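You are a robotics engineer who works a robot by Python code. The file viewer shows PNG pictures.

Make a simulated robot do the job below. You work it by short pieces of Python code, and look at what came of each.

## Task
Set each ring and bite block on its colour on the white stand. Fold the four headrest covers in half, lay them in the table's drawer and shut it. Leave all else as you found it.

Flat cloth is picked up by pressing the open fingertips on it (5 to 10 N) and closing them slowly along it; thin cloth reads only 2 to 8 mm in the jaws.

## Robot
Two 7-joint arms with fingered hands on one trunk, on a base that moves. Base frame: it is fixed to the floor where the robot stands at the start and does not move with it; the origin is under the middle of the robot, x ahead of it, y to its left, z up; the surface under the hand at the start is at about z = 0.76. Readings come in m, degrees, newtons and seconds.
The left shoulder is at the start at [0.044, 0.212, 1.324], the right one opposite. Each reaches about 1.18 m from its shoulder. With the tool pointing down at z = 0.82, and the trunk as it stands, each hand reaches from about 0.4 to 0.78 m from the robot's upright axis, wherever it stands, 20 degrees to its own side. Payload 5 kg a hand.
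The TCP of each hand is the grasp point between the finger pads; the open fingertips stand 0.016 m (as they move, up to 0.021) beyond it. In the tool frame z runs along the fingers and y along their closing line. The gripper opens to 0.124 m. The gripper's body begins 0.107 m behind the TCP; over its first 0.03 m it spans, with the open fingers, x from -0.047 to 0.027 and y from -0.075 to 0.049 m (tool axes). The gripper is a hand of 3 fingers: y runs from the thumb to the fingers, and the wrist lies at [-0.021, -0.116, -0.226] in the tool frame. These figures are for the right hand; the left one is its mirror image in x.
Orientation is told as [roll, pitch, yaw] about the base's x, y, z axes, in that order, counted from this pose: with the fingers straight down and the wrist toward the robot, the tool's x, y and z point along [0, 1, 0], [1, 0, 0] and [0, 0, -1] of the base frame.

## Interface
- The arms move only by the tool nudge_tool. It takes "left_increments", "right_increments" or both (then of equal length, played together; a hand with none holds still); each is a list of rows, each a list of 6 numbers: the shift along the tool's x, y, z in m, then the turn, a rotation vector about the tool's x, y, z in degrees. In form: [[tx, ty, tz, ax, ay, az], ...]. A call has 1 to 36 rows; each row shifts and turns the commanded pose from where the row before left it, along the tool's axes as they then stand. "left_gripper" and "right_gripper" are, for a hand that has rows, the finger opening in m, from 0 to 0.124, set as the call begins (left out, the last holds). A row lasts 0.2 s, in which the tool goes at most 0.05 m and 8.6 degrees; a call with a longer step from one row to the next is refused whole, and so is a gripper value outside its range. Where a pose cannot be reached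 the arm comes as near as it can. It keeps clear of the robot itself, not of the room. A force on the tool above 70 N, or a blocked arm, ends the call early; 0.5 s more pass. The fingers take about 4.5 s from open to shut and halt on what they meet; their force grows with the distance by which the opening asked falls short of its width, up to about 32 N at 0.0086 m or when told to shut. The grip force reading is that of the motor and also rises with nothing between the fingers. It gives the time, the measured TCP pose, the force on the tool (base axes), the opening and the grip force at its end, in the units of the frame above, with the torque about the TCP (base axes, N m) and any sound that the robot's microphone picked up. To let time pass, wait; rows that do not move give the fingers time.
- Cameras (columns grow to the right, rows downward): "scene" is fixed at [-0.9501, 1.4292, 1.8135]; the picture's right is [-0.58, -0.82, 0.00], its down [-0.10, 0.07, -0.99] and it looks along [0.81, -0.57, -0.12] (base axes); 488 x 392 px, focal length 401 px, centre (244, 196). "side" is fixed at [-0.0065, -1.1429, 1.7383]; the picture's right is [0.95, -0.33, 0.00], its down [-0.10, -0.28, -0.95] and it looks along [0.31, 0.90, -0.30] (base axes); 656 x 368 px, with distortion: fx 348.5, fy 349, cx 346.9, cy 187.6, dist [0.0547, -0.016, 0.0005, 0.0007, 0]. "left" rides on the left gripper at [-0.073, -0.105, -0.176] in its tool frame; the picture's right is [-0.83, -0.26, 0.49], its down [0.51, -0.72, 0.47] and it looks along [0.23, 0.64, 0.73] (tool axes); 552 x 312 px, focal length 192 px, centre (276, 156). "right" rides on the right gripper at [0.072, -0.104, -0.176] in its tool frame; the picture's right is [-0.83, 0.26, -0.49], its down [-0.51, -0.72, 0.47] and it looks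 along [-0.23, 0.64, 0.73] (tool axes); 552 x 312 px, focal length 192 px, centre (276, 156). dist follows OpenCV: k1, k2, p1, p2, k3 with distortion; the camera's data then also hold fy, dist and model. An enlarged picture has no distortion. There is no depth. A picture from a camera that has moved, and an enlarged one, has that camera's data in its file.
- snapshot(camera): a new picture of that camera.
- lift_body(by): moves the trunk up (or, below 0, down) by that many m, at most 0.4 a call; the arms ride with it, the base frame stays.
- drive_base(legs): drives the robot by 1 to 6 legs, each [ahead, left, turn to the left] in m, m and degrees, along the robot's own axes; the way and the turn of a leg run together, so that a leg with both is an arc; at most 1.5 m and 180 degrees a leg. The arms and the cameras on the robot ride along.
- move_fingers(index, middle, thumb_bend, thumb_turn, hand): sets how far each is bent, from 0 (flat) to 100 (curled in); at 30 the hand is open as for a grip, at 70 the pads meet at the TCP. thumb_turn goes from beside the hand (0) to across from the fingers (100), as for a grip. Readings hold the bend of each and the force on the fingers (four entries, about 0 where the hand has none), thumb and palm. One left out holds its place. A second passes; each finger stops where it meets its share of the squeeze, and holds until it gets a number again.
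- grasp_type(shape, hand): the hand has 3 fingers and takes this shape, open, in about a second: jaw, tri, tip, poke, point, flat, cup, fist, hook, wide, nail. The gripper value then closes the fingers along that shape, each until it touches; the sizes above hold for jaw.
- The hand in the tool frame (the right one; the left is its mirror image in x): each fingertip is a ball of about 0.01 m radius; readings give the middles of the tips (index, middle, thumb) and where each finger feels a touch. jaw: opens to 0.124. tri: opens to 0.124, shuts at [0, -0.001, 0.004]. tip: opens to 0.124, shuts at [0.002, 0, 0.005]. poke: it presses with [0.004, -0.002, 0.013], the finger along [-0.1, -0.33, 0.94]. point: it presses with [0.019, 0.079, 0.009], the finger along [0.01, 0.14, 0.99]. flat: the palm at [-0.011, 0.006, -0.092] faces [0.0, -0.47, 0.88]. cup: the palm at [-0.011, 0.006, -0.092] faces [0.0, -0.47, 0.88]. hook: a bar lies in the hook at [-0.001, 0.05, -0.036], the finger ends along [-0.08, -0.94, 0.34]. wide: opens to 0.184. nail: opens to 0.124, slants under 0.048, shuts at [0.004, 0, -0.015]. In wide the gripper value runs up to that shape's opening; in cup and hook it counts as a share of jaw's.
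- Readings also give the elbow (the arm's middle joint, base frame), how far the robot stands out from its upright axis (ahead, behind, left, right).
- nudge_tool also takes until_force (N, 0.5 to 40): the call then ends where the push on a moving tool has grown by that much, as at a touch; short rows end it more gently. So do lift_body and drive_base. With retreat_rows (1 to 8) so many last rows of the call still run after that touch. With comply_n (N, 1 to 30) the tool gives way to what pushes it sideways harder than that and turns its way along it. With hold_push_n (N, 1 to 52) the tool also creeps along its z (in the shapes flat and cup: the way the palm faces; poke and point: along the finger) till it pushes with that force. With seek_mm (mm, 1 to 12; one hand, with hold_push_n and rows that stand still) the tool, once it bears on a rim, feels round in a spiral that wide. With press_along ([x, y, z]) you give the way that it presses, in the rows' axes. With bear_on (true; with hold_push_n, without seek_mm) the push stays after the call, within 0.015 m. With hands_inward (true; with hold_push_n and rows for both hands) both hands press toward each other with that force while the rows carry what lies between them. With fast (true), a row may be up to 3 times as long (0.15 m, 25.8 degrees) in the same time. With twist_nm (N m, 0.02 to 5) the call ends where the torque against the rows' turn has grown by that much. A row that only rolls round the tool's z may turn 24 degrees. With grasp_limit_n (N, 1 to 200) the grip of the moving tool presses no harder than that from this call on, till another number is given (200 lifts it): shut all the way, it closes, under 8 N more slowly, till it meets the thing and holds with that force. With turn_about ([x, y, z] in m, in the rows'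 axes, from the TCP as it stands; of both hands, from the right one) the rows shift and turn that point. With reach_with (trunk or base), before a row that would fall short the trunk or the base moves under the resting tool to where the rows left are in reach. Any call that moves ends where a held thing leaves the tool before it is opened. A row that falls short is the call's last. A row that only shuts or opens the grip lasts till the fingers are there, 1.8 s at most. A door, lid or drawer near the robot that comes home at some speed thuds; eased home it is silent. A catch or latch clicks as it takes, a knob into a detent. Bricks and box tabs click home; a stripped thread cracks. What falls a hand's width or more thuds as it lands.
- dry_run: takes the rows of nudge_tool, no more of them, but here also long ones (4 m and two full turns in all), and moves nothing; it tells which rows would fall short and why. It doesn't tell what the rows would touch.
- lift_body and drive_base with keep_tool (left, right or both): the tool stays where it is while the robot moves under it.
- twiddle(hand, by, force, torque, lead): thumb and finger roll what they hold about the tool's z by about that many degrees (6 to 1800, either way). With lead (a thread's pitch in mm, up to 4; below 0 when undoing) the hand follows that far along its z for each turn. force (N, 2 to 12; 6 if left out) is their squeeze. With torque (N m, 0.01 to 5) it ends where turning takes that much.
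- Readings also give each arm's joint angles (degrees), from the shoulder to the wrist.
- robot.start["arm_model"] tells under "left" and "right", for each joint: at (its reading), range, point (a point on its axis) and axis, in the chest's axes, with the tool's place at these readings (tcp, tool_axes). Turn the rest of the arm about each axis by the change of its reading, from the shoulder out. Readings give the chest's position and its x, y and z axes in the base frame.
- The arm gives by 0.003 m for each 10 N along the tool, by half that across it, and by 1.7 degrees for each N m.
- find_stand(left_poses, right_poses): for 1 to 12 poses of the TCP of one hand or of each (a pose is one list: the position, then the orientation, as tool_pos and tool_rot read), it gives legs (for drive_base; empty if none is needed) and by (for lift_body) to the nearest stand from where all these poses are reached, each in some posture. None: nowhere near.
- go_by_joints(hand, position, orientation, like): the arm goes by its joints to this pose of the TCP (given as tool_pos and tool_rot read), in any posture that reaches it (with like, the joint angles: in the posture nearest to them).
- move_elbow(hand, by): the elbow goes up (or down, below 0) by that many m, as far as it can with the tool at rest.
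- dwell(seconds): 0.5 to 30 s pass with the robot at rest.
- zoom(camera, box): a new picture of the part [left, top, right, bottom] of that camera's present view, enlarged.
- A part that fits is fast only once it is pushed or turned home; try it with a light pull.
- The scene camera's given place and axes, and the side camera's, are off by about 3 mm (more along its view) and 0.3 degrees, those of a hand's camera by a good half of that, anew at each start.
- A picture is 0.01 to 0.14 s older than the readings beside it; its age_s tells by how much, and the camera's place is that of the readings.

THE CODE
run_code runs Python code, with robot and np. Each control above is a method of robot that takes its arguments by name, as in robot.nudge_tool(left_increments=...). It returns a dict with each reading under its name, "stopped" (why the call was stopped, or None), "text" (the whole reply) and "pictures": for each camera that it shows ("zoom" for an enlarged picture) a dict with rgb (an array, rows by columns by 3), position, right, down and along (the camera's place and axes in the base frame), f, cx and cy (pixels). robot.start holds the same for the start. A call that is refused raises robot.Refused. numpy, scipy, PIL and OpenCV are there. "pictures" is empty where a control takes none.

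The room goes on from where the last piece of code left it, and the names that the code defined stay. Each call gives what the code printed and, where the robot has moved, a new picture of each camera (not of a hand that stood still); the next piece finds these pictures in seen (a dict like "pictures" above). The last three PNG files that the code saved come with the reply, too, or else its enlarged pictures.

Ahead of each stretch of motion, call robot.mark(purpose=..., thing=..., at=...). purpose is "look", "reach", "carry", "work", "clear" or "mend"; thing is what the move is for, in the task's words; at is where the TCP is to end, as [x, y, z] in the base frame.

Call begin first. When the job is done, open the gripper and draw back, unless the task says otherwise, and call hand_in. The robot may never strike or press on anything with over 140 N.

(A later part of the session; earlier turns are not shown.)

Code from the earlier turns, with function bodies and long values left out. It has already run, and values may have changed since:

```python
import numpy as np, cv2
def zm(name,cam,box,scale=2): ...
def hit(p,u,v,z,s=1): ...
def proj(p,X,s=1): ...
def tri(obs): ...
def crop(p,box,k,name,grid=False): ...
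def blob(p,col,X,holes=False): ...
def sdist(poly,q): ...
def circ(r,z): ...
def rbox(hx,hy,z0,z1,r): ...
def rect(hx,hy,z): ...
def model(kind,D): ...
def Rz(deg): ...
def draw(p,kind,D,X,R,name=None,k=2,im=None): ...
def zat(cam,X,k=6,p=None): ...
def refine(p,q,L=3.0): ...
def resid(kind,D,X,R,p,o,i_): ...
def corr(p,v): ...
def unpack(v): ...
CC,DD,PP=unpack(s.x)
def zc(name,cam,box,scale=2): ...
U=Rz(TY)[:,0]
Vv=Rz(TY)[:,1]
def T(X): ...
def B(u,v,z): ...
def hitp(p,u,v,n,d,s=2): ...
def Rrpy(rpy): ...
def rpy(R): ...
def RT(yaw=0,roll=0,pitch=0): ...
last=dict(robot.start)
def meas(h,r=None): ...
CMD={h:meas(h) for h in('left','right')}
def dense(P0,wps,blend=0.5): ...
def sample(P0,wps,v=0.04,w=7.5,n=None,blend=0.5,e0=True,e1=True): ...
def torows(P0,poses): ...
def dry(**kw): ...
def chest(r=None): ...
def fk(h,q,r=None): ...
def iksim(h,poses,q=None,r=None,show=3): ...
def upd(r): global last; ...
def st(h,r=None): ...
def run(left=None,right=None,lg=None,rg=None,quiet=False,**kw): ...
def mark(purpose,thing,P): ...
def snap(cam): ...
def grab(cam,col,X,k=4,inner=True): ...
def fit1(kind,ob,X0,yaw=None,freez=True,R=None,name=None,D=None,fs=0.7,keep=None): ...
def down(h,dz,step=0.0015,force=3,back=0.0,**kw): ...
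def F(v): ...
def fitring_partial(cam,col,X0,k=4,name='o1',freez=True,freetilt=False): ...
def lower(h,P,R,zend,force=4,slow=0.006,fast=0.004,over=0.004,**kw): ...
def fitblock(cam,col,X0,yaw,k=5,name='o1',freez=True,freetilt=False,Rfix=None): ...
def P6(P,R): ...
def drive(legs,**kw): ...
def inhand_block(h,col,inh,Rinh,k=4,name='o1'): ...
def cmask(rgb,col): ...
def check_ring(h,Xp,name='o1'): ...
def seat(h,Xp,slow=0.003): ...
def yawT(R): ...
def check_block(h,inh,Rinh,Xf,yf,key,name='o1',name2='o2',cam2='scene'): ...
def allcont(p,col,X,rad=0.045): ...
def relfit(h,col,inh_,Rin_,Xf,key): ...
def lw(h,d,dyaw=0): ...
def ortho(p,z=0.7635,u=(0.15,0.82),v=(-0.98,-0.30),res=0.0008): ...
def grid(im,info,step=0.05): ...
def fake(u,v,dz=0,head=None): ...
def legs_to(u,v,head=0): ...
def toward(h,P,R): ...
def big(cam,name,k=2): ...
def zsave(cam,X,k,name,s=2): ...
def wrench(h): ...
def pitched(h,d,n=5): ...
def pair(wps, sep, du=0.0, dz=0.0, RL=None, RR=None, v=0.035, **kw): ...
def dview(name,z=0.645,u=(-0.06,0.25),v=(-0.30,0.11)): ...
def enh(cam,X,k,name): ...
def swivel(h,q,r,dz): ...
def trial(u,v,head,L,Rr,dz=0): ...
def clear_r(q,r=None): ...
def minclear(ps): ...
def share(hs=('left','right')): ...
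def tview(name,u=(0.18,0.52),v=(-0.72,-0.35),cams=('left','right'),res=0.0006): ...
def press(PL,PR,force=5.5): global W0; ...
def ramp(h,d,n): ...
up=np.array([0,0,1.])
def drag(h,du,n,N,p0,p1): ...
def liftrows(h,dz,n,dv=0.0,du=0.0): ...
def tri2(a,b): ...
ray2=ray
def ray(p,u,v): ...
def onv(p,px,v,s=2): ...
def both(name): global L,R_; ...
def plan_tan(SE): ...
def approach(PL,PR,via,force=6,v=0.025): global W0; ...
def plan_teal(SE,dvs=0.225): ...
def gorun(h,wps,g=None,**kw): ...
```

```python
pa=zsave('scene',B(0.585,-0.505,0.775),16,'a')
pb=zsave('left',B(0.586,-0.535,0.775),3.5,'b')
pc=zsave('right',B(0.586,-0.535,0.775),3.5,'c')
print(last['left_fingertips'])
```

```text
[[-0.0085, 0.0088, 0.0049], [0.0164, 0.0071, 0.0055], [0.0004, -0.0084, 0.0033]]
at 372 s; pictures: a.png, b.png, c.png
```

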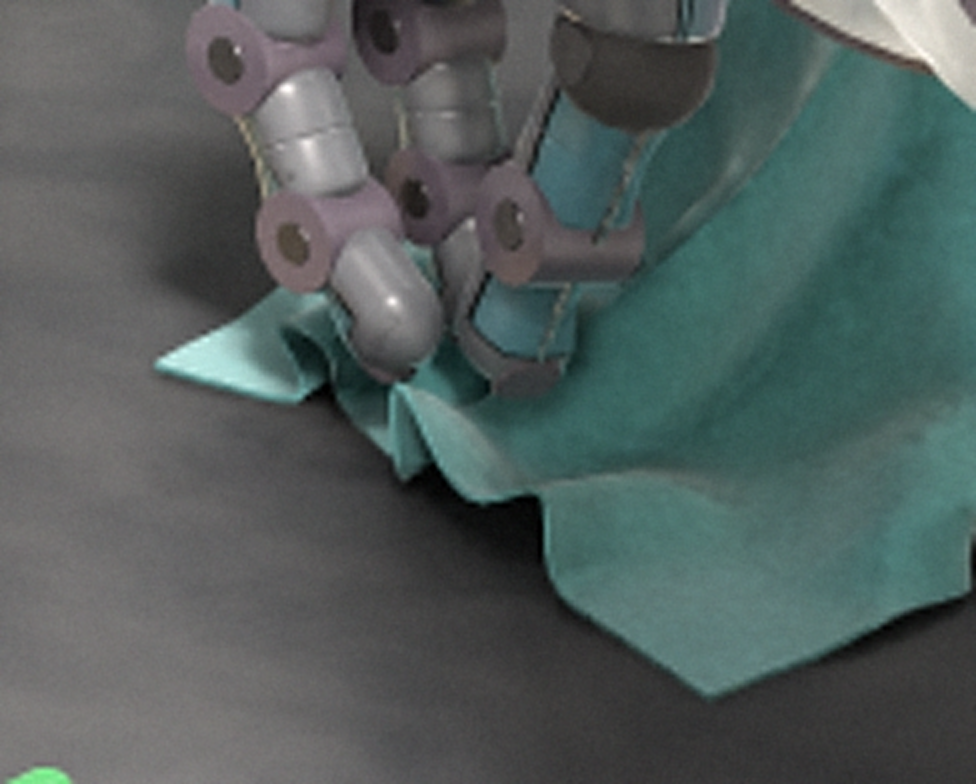

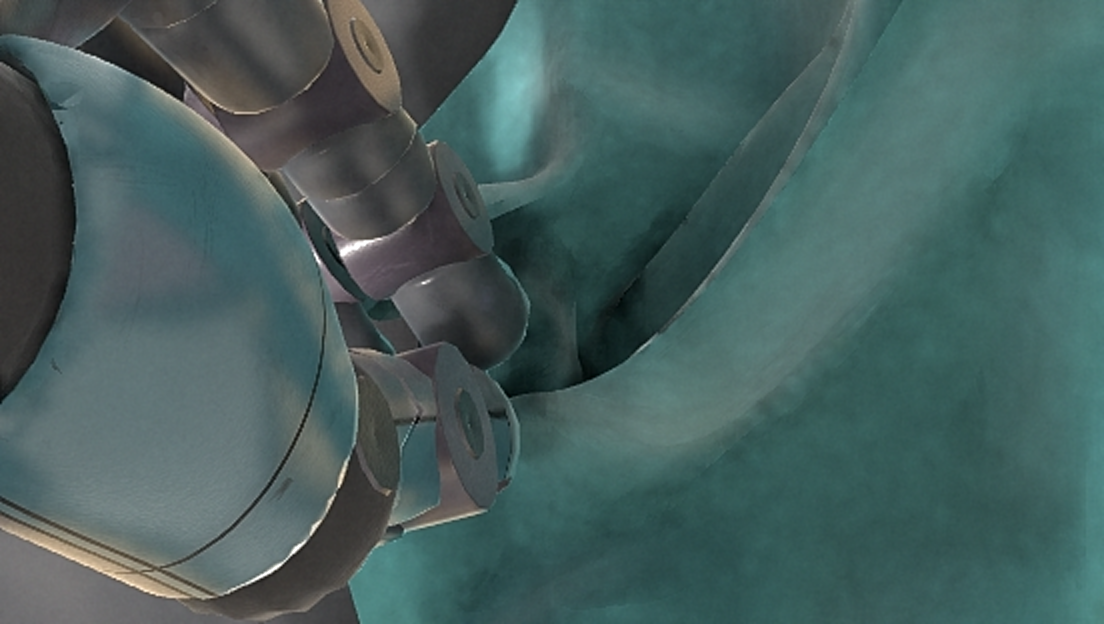

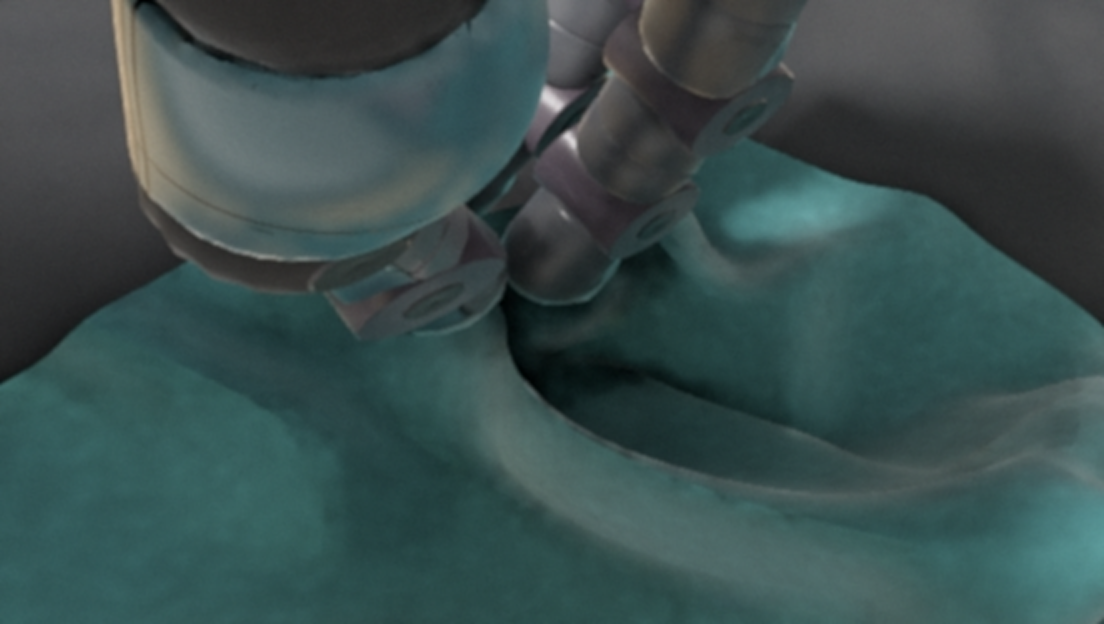

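```python
def poly(pts,n=40):
    pts=np.array(pts,float); out=[]
    for a,b in zip(pts[:-1],pts[1:]):
        for t in np.linspace(0,1,n,endpoint=False): out.append(a+(b-a)*t)
    return out+[pts[-1]]
cl=[(515,397),(580,383),(640,350),(700,285),(760,200),(810,120),(850,20)]
cr=[(500,295),(503,310),(510,350),(530,385),(570,420),(640,455),(750,487),(850,493),(950,480),(1030,455)]
pas=corr(pa,CC['scene'])
cs=[(400,385),(440,395),(470,403),(495,393),(540,360),(580,320),(640,275),(700,225),(800,110)]
for q in cl:
    a=ray2(pb,q); 
    best=min((tri2(a,ray2(pc,x)) for x in poly(cr)),key=lambda r:r[1])
    best2=min((tri2(a,ray2(pas,x)) for x in poly(cs)),key=lambda r:r[1])
    print(q,best,best2)
p,R=meas('left')
for t in last['left_fingertips']:
    X=p+R@np.array(t); print(T(X),proj(pas,X,2).round(),proj(pb,X,2).round(),proj(pc,X,2).round())
for q in [(157,367),(298,402),(410,480),(482,502),(555,585),(710,697)]:
    print(q,T(hit(pas,q[0],q[1],0.7635,2)).round(3))
for q in [(400,385),(540,495),(285,332)]:
    print(q,[onv(pas,q,v) for v in(-0.485,-0.495,-0.505)])
```

```text
(515, 397) (array([ 0.606, -0.511,  0.724]), np.float64(0.0026)) (array([ 0.577, -0.522,  0.777]), np.float64(0.0))
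(580, 383) (array([ 0.588, -0.527,  0.747]), np.float64(0.0001)) (array([ 0.559, -0.537,  0.799]), np.float64(0.0))
(640, 350) (array([ 0.575, -0.542,  0.767]), np.float64(0.0001)) (array([ 0.552, -0.547,  0.81 ]), np.float64(0.0))
(700, 285) (array([ 0.566, -0.558,  0.788]), np.float64(0.0)) (array([ 0.549, -0.559,  0.82 ]), np.float64(0.0))
(760, 200) (array([ 0.562, -0.572,  0.804]), np.float64(0.0001)) (array([ 0.553, -0.571,  0.819]), np.float64(0.0))
(810, 120) (array([ 0.561, -0.583,  0.814]), np.float64(0.0)) (array([ 0.561, -0.583,  0.813]), np.float64(0.0))
(850, 20) (array([ 0.561, -0.593,  0.826]), np.float64(0.0)) (array([ 0.589, -0.602,  0.783]), np.float64(0.0))
[ 0.5933 -0.5263  0.7855] [451. 309.] [464. 289.] [539. 237.]
[ 0.5965 -0.5016  0.7848] [360. 341.] [344. 368.] [429. 153.]
[ 0.5782 -0.5143  0.7871] [479. 343.] [442. 403.] [419. 253.]
(157, 367) [ 0.644 -0.502  0.764]
(298, 402) [ 0.616 -0.51   0.764]
(410, 480) [ 0.58  -0.497  0.764]
(482, 502) [ 0.566 -0.499  0.764]
(555, 585) [ 0.535 -0.479  0.764]
(710, 697) [ 0.488 -0.46   0.764]
(400, 385) [array([ 0.575, -0.485,  0.788]), array([ 0.582, -0.495,  0.783]), array([ 0.589, -0.505,  0.777])]
(540, 495) [array([ 0.543, -0.485,  0.777]), array([ 0.55 , -0.495,  0.772]), array([ 0.557, -0.505,  0.766])]
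(285, 332) [array([ 0.602, -0.485,  0.789]), array([ 0.609, -0.495,  0.784]), array([ 0.616, -0.505,  0.779])]
at 372 s; pictures: none, as the robot has not moved
```

```python
mark('mend','teal headrest cover',B(0.580,-0.521,0.793))
CMD['left']=meas('left')
run(left=sample(CMD['left'],[(B(0.580,-0.521,0.794),RT(-11))],n=7),lg=0.034,grasp_limit_n=200)
pa=zsave('scene',B(0.585,-0.505,0.775),16,'a')
pb=zsave('left',B(0.586,-0.535,0.775),3.5,'b')
pc=zsave('right',B(0.586,-0.535,0.775),3.5,'c')
print(last['left_fingertips'])
```

```text
left T [ 0.5804 -0.5215  0.7945] rpy [ -0.2   0.  -11.2] w 0.0331 grip 0.1 F [-0.3, 0.4, 0.1] ff [0.0, 0.0, 0.0, 0.0, 0.1, 0.1] elb [ 0.18 -0.15  1.08] q [75.7, 1.8, -72.1, 57.1, 27.2, -58.2, 49.3]
   err [ 0.0004 -0.0005  0.0005]
t 374.1 stopped None ["left joints allow a turn about the tool's z of: [70.0, -30.0]"]
[[-0.0092, 0.0273, 0.0046], [0.017, 0.0267, 0.0047], [-0.0003, -0.0277, 0.0045]]
at 374 s; pictures: scene, left, side, a.png, b.png, c.png
```

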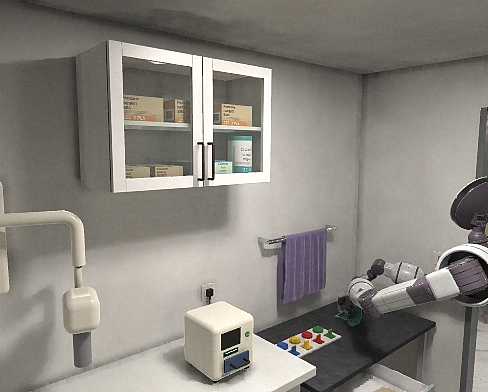

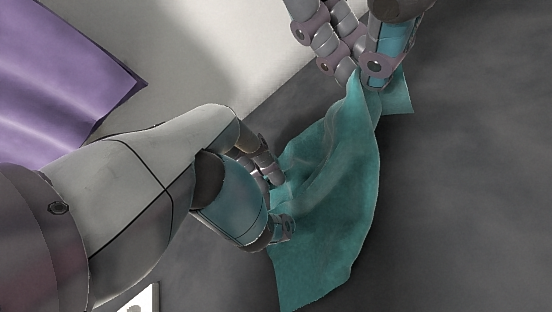

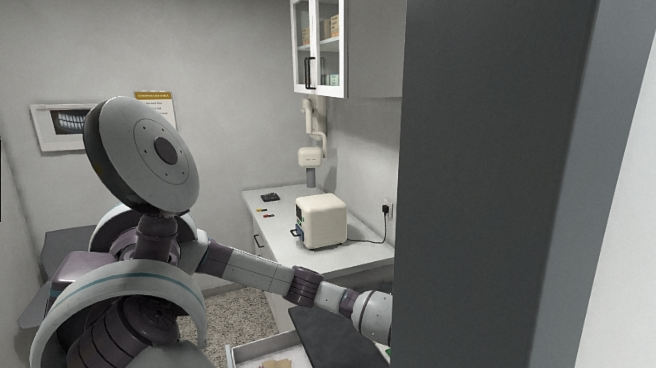

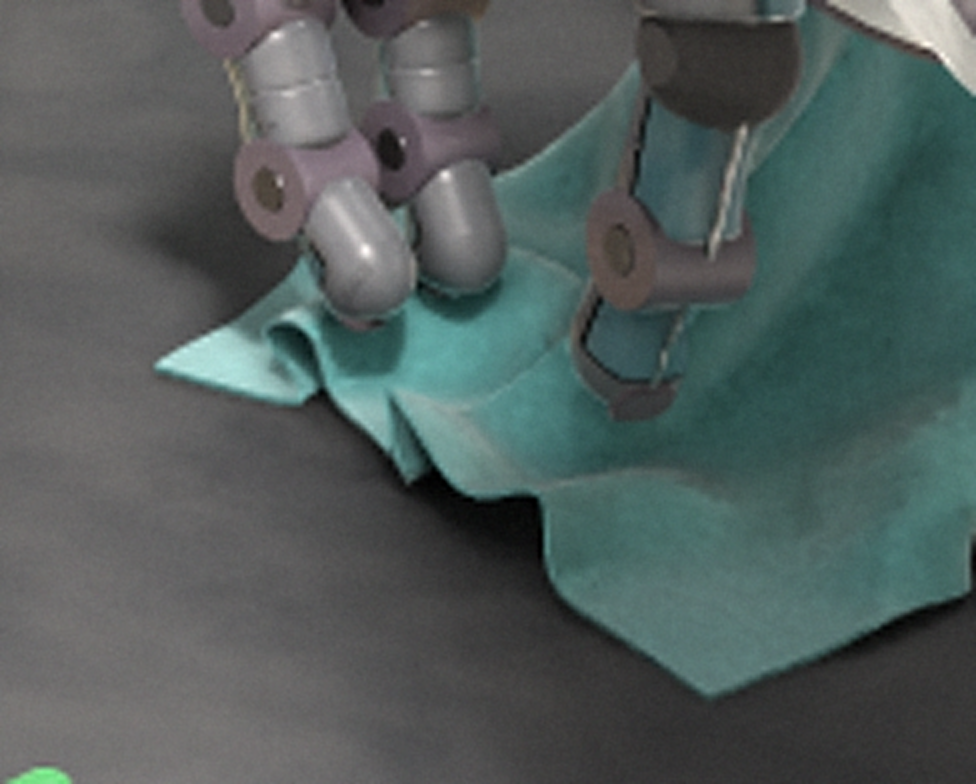

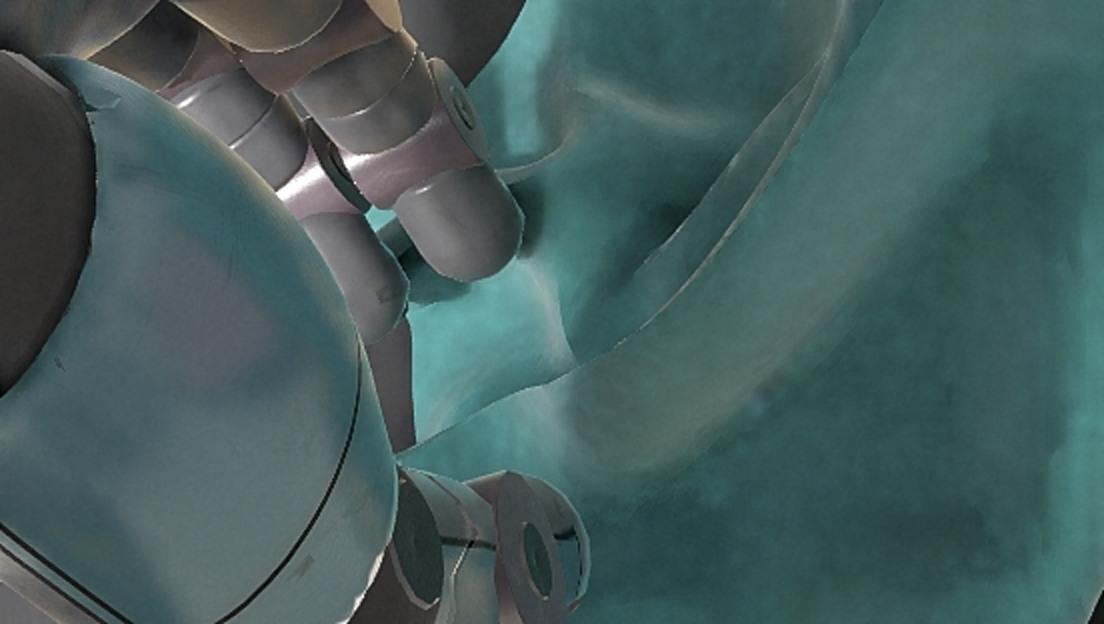

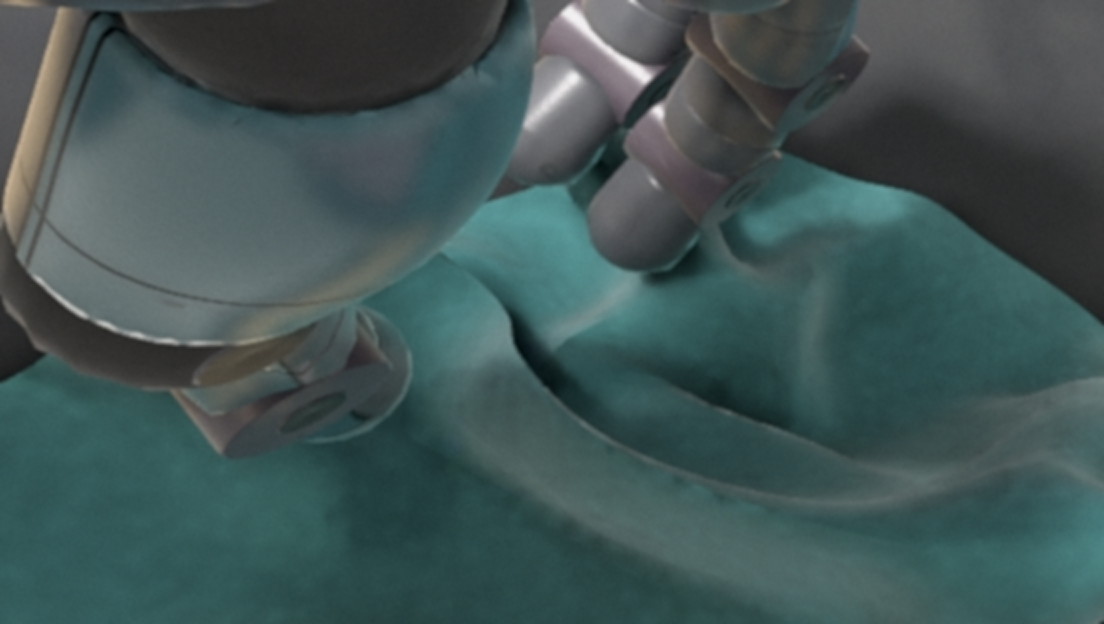

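```python
pas=corr(pa,CC['scene'])
p,R=meas('left')
for t in last['left_fingertips']:
    X=p+R@np.array(t); print(T(X),proj(pas,X,2).round(),proj(pb,X,2).round(),proj(pc,X,2).round())
def t3(ql,qr,qs,off=(0,0)):
    a=ray2(pb,ql); b=ray2(pc,qr); c=ray2(pas,(qs[0]-off[0],qs[1]-off[1]))
    print(tri2(a,b),tri2(a,c),tri2(b,c))
t3((398,458),(443,255),(392,393),(30,-5))
t3((560,378),(513,330),(455,405),(30,-5))
t3((465,215),(645,215),(460,245),(30,-5))
cs=[(392,393),(455,405),(500,388),(550,345),(580,310),(650,260),(750,165),(810,90)]
for q in [(480,410),(560,378),(640,330),(700,270),(760,190),(810,100)]:
    a=ray2(pb,q); print(q,min((tri2(a,ray2(pas,(x[0]-30,x[1]+5))) for x in poly(cs)),key=lambda r:r[1]))
```

```text
[ 0.6054 -0.5358  0.7899] [428. 255.] [465. 196.] [629. 210.]
[ 0.6099 -0.51    0.7897] [330. 284.] [344. 271.] [522. 119.]
[ 0.5532 -0.5164  0.79  ] [595. 366.] [514. 516.] [318. 356.]
(array([ 0.58 , -0.508,  0.782]), np.float64(0.0151)) (array([ 0.587, -0.496,  0.775]), np.float64(0.0087)) (array([ 0.594, -0.509,  0.768]), np.float64(0.0119))
(array([ 0.592, -0.524,  0.744]), np.float64(0.0013)) (array([ 0.59 , -0.525,  0.762]), np.float64(0.0137)) (array([ 0.591, -0.526,  0.762]), np.float64(0.0125))
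(array([ 0.618, -0.532,  0.769]), np.float64(0.0041)) (array([ 0.603, -0.534,  0.792]), np.float64(0.0024)) (array([ 0.607, -0.538,  0.79 ]), np.float64(0.0003))
(480, 410) (array([ 0.576, -0.517,  0.782]), np.float64(0.0))
(560, 378) (array([ 0.553, -0.538,  0.814]), np.float64(0.0))
(640, 330) (array([ 0.538, -0.554,  0.838]), np.float64(0.002))
(700, 270) (array([ 0.543, -0.562,  0.834]), np.float64(0.0039))
(760, 190) (array([ 0.55 , -0.574,  0.828]), np.float64(0.0047))
(810, 100) (array([ 0.558, -0.586,  0.823]), np.float64(0.0038))
at 374 s; pictures: none, as the robot has not moved
```

```python
for q in [(440,420),(400,330),(513,330),(480,285),(443,255),(560,400),(640,290),(560,340)]:
    print('R',q,[T(hit(pc,q[0],q[1],z,2)).round(3) for z in(0.765,0.775,0.785)])
for q in [(550,450),(640,470),(560,378),(480,410),(398,458),(640,330),(530,270),(570,350)]:
    print('L',q,[T(hit(pb,q[0],q[1],z,2)).round(3) for z in(0.765,0.775,0.785)])
for q in [(392,393),(455,405),(410,483),(480,497),(530,480),(540,495),(650,468),(300,312),(320,385)]:
    print('S',q,[T(hit(pas,q[0]-30,q[1]+5,z,2)).round(3) for z in(0.765,0.775,0.785)])
```

```text
R (440, 420) [array([ 0.562, -0.532,  0.765]), array([ 0.559, -0.534,  0.775]), array([ 0.556, -0.536,  0.785])]
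R (400, 330) [array([ 0.573, -0.515,  0.765]), array([ 0.569, -0.518,  0.775]), array([ 0.565, -0.521,  0.785])]
R (513, 330) [array([ 0.584, -0.53 ,  0.765]), array([ 0.58 , -0.532,  0.775]), array([ 0.576, -0.535,  0.785])]
R (480, 285) [array([ 0.588, -0.519,  0.765]), array([ 0.584, -0.522,  0.775]), array([ 0.58 , -0.525,  0.785])]
R (443, 255) [array([ 0.589, -0.511,  0.765]), array([ 0.585, -0.514,  0.775]), array([ 0.581, -0.517,  0.785])]
R (560, 400) [array([ 0.577, -0.545,  0.765]), array([ 0.573, -0.547,  0.775]), array([ 0.569, -0.549,  0.785])]
R (640, 290) [array([ 0.605, -0.542,  0.765]), array([ 0.6  , -0.544,  0.775]), array([ 0.595, -0.546,  0.785])]
R (560, 340) [array([ 0.587, -0.538,  0.765]), array([ 0.583, -0.54 ,  0.775]), array([ 0.578, -0.542,  0.785])]
L (550, 450) [array([ 0.571, -0.52 ,  0.765]), array([ 0.566, -0.522,  0.775]), array([ 0.561, -0.525,  0.785])]
L (640, 470) [array([ 0.558, -0.531,  0.765]), array([ 0.554, -0.533,  0.775]), array([ 0.549, -0.535,  0.785])]
L (560, 378) [array([ 0.581, -0.528,  0.765]), array([ 0.575, -0.53 ,  0.775]), array([ 0.569, -0.532,  0.785])]
L (480, 410) [array([ 0.586, -0.512,  0.765]), array([ 0.58 , -0.515,  0.775]), array([ 0.574, -0.518,  0.785])]
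L (398, 458) [array([ 0.588, -0.495,  0.765]), array([ 0.582, -0.498,  0.775]), array([ 0.576, -0.502,  0.785])]
L (640, 330) [array([ 0.578, -0.544,  0.765]), array([ 0.573, -0.546,  0.775]), array([ 0.567, -0.547,  0.785])]
L (530, 270) [array([ 0.602, -0.534,  0.765]), array([ 0.595, -0.536,  0.775]), array([ 0.589, -0.537,  0.785])]
L (570, 350) [array([ 0.584, -0.532,  0.765]), array([ 0.578, -0.534,  0.775]), array([ 0.572, -0.536,  0.785])]
S (392, 393) [array([ 0.607, -0.518,  0.765]), array([ 0.594, -0.499,  0.775]), array([ 0.58 , -0.48 ,  0.785])]
S (455, 405) [array([ 0.596, -0.523,  0.765]), array([ 0.582, -0.504,  0.775]), array([ 0.569, -0.484,  0.785])]
S (410, 483) [array([ 0.58 , -0.487,  0.765]), array([ 0.567, -0.467,  0.775]), array([ 0.553, -0.448,  0.785])]
S (480, 497) [array([ 0.568, -0.492,  0.765]), array([ 0.554, -0.472,  0.775]), array([ 0.541, -0.453,  0.785])]
S (530, 480) [array([ 0.566, -0.505,  0.765]), array([ 0.553, -0.486,  0.775]), array([ 0.54 , -0.467,  0.785])]
S (540, 495) [array([ 0.561, -0.501,  0.765]), array([ 0.548, -0.482,  0.775]), array([ 0.534, -0.463,  0.785])]
S (650, 468) [array([ 0.554, -0.528,  0.765]), array([ 0.541, -0.508,  0.775]), array([ 0.528, -0.489,  0.785])]
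S (300, 312) [array([ 0.642, -0.536,  0.765]), array([ 0.628, -0.517,  0.775]), array([ 0.614, -0.497,  0.785])]
S (320, 385) [array([ 0.619, -0.511,  0.765]), array([ 0.605, -0.491,  0.775]), array([ 0.591, -0.472,  0.785])]
at 374 s; pictures: none, as the robot has not moved
```

```python
ps=sample(CMD['left'],[(B(0.574,-0.531,0.792),RT(-14)),(B(0.572,-0.534,0.7765),RT(-14))],v=0.012)
print(len(ps)); dry(left=ps)
```

```text
4
at 374 s; pictures: scene, side
```

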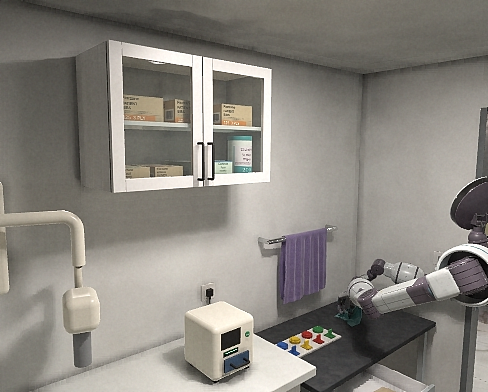

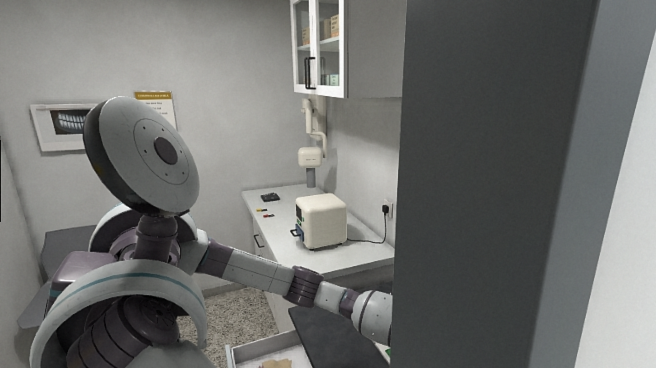

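```python
print(dry(left=ps)['text'][:400])
mark('mend','teal headrest cover',ps[-1][0])
ps=sample(CMD['left'],[(B(0.574,-0.531,0.792),RT(-14)),(B(0.572,-0.534,0.7765),RT(-14))],n=6)
run(left=ps)
pa=zsave('scene',B(0.585,-0.515,0.775),14,'a')
pb=zsave('left',B(0.58,-0.54,0.775),3.5,'b')
pc=zsave('right',B(0.58,-0.54,0.775),3.5,'c')
```

```text
every row is in reach
left fingertips at the last pose, as now bent (base frame): [[0.644, -0.493, 0.771], [0.647, -0.468, 0.771], [0.591, -0.476, 0.772]]
left T [ 0.572  -0.5336  0.7759] rpy [ -0.1   0.1 -14. ] w 0.0331 grip 0.2 F [-0.2, 0.1, 0.5] ff [0.0, 0.0, 0.0, 0.0, 0.0, 0.1] elb [ 0.17 -0.16  1.07] q [74.6, 0.8, -72.5, 55.6, 27.3, -55.9, 47.1]
   err [-0.      0.0004 -0.0006]
t 375.6 stopped None ["left joints allow a turn about the tool's z of: [70.0, -30.0]"]
at 376 s; pictures: scene, left, side, a.png, b.png, c.png
```

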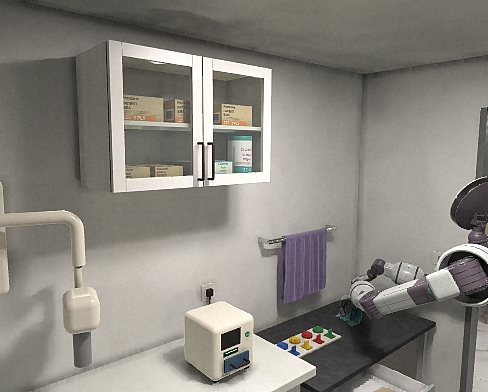

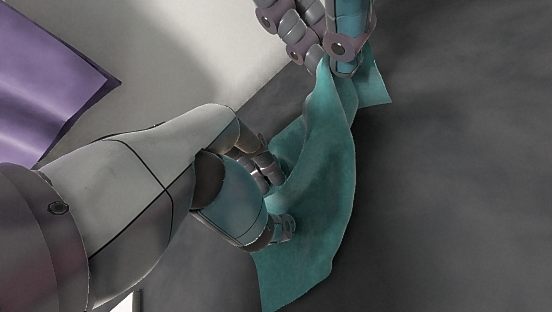

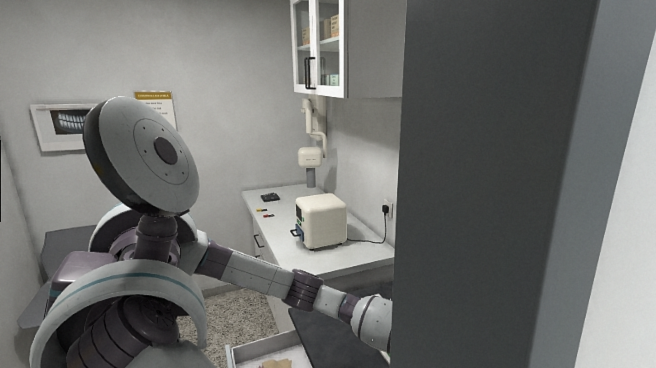

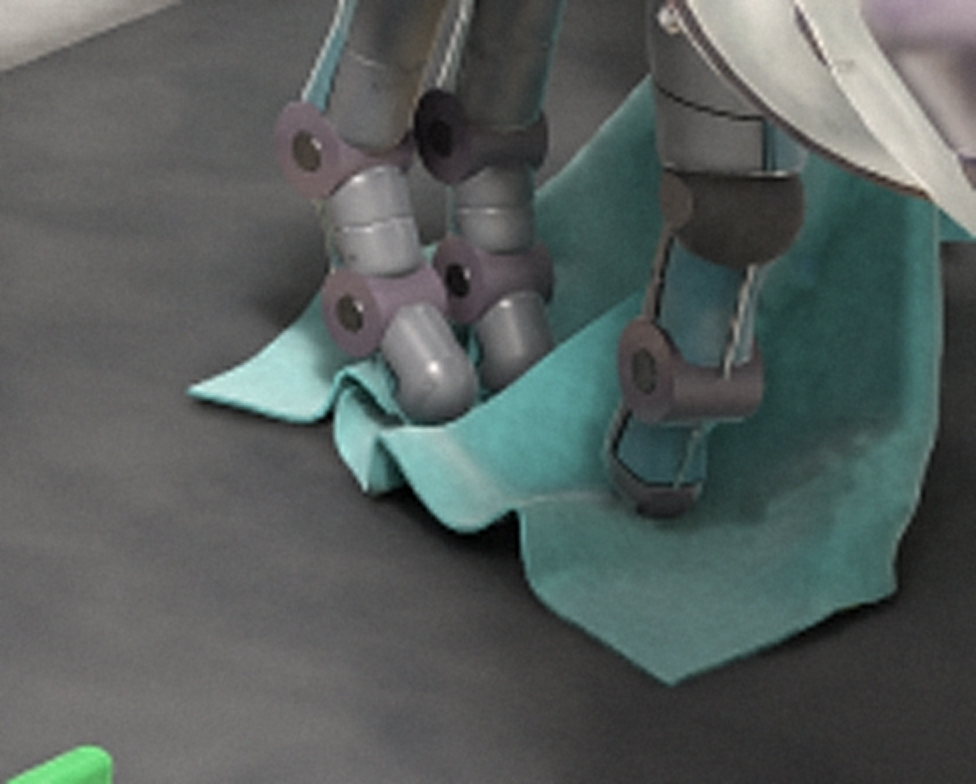

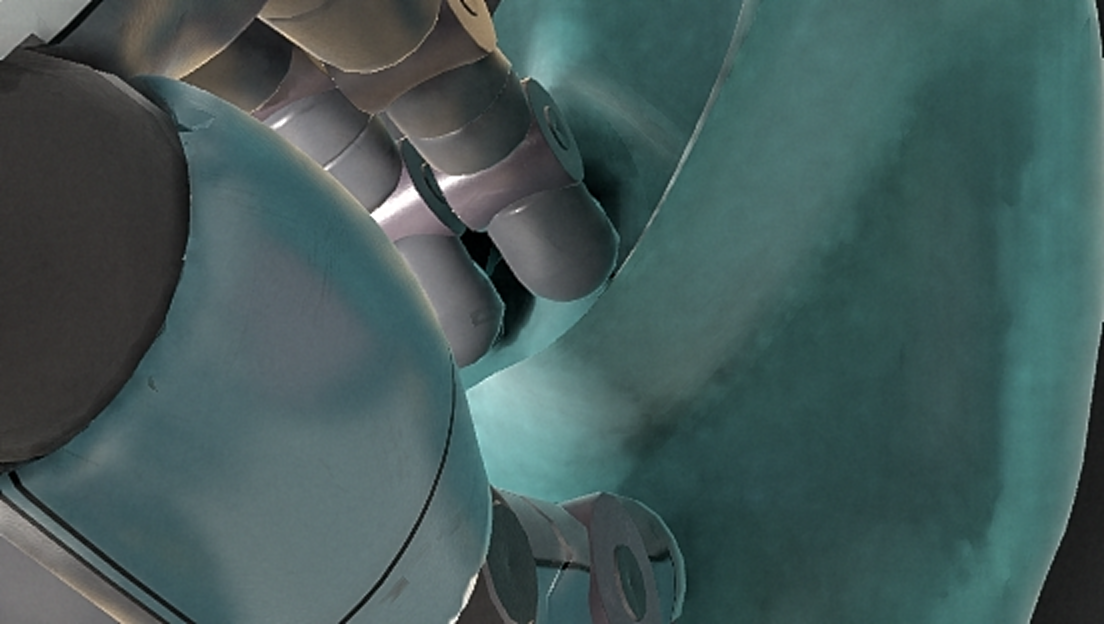

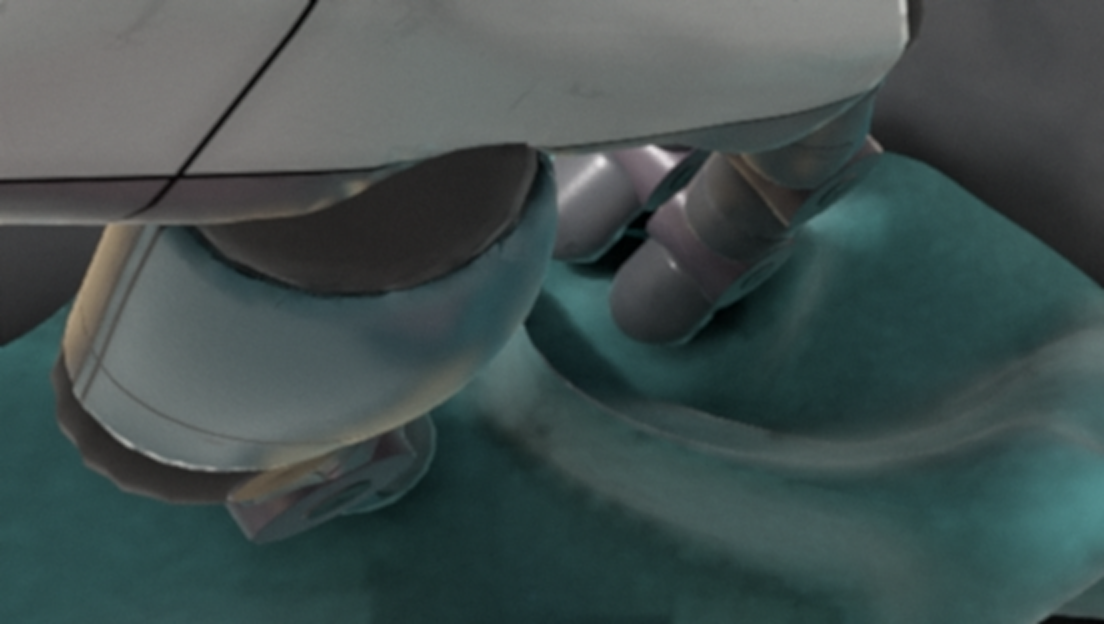

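```python
p,R=CMD['left']
ps=sample(CMD['left'],[(p-U*0.006+Vv*0.0012+up*0.0003,R)],n=6); ps+= [ps[-1]]*3
mark('work','teal headrest cover',ps[-1][0])
run(left=ps,lg=0.0,grasp_limit_n=10)
pa=zsave('scene',B(0.58,-0.515,0.775),14,'a')
pb=zsave('left',B(0.57,-0.54,0.775),3.5,'b')
pc=zsave('right',B(0.57,-0.54,0.775),3.5,'c')
print(last['left_fingertips'])
```

```text
left T [ 0.5663 -0.5329  0.7771] rpy [ -0.1   0.  -14. ] w 0.0 grip 10.1 F [0.1, -0.5, 0.4] ff [0.0, 0.0, 0.0, 0.0, 0.0, 0.1] elb [ 0.17 -0.15  1.07] q [74.3, 1.4, -72.5, 57.3, 26.9, -56.7, 47.7]
   err [ 0.0003 -0.0001  0.0003]
t 379.4 stopped None ["left joints allow a turn about the tool's z of: [70.0, -30.0]"]
[[-0.0077, 0.0081, 0.0062], [0.0153, 0.0059, 0.0055], [-0.0006, -0.0125, 0.0047]]
at 379 s; pictures: scene, left, side, a.png, b.png, c.png
```

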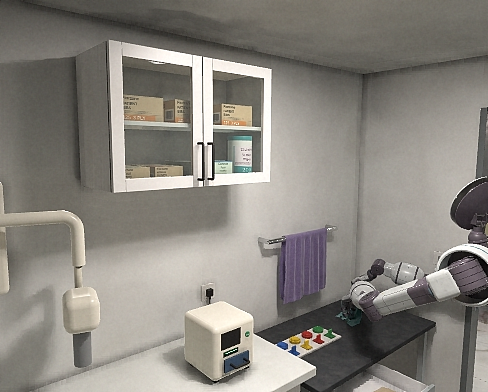

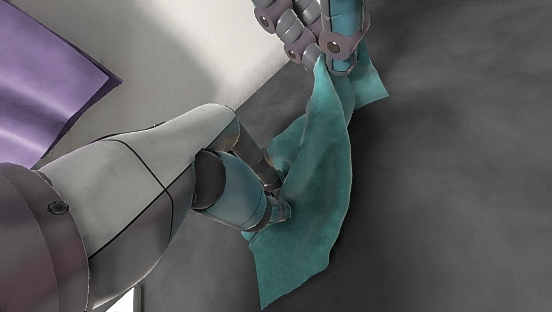

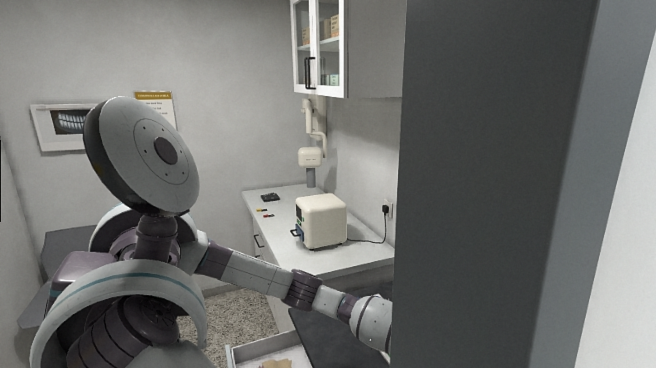

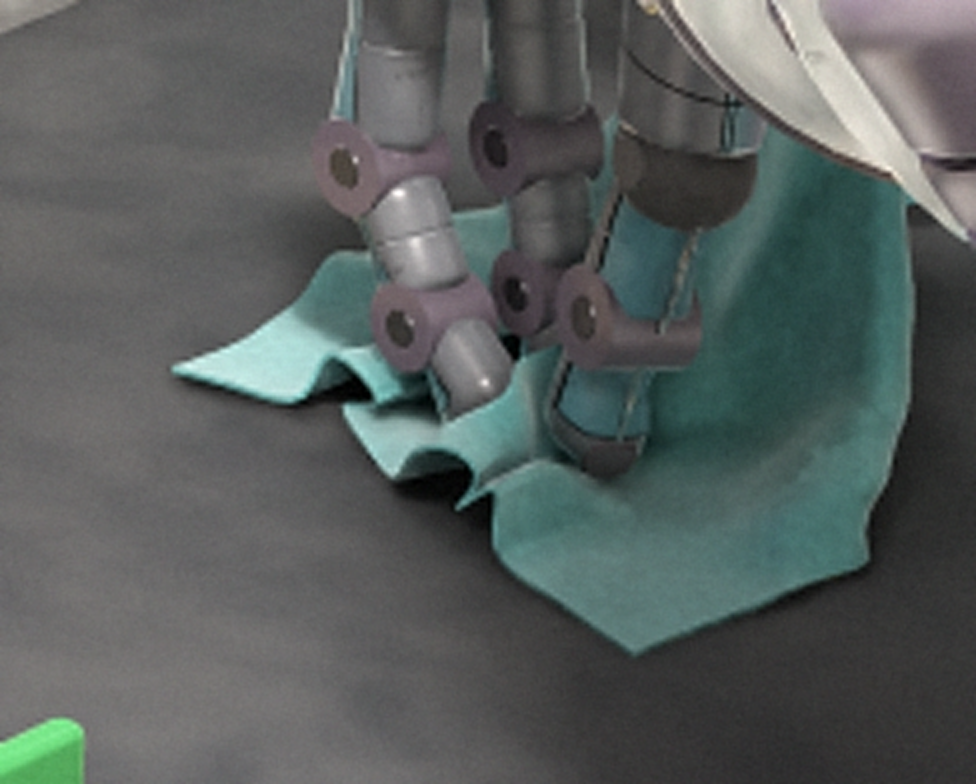

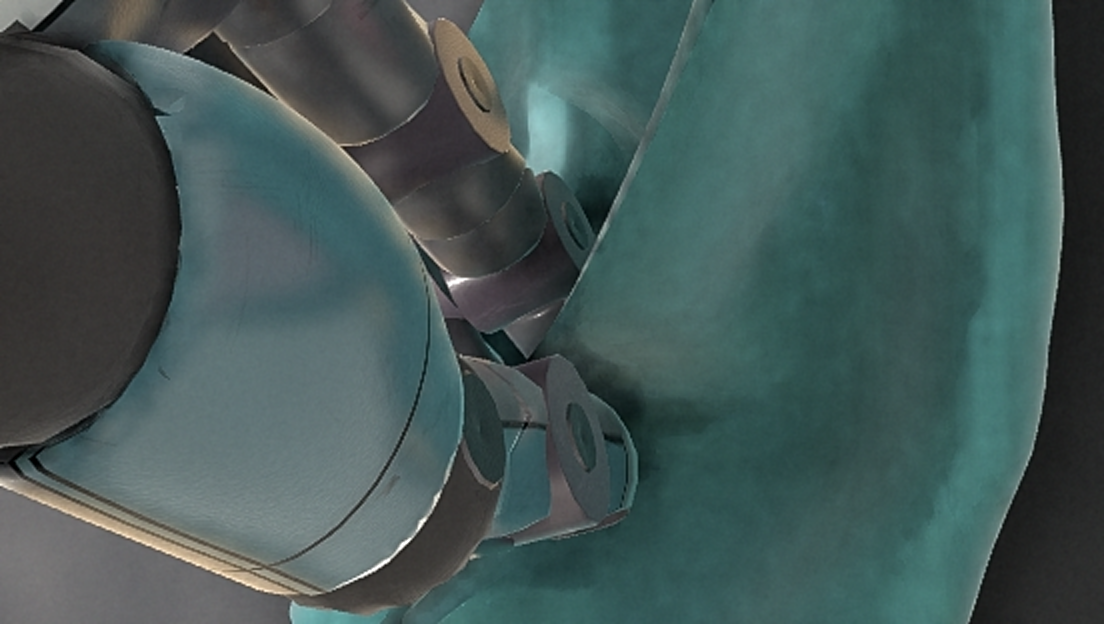

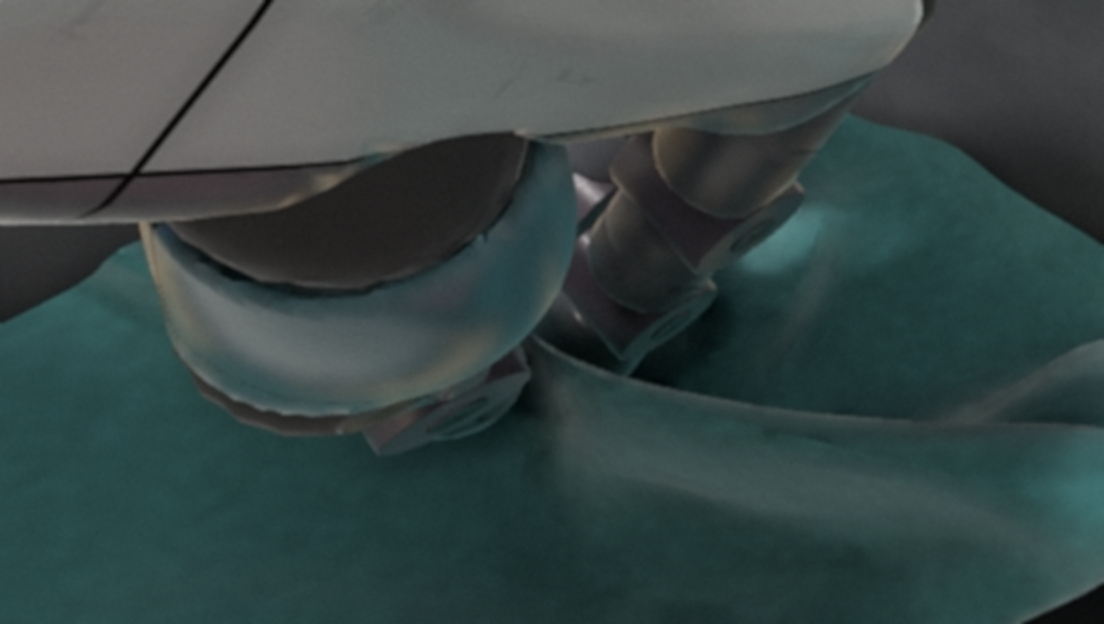

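```python
ps=sample(CMD['left'],[(B(0.569,-0.521,0.799),RT(-14)),(B(0.571,-0.515,0.812),RT(-14))],n=6)
mark('carry','teal headrest cover',ps[-1][0])
run(left=ps)
zsave('scene',B(0.58,-0.53,0.80),8,'a')
both('b')
print(last['left_fingertips'],last['right_fingertips'])
```

```text
left T [ 0.5709 -0.5153  0.8117] rpy [ -0.1   0.  -13.9] w 0.0 grip 10.1 F [-0.1, 0.2, -0.1] ff [0.0, 0.1, 0.1, 0.1, 0.1, 0.1] elb [ 0.18 -0.13  1.08] q [76.0, 4.3, -72.0, 62.0, 28.9, -59.6, 47.3]
   err [-0.0001 -0.0003 -0.0003]
t 381.0 stopped None ["left joints allow a turn about the tool's z of: [70.0, -30.0]"]
[[-0.0077, 0.0081, 0.0062], [0.0153, 0.0059, 0.0055], [-0.0006, -0.0125, 0.0047]] [[0.0088, 0.0083, 0.004], [-0.0148, 0.0088, 0.0055], [0.0013, -0.0123, 0.0026]]
at 381 s; pictures: scene, left, side, a.png, b.png
```

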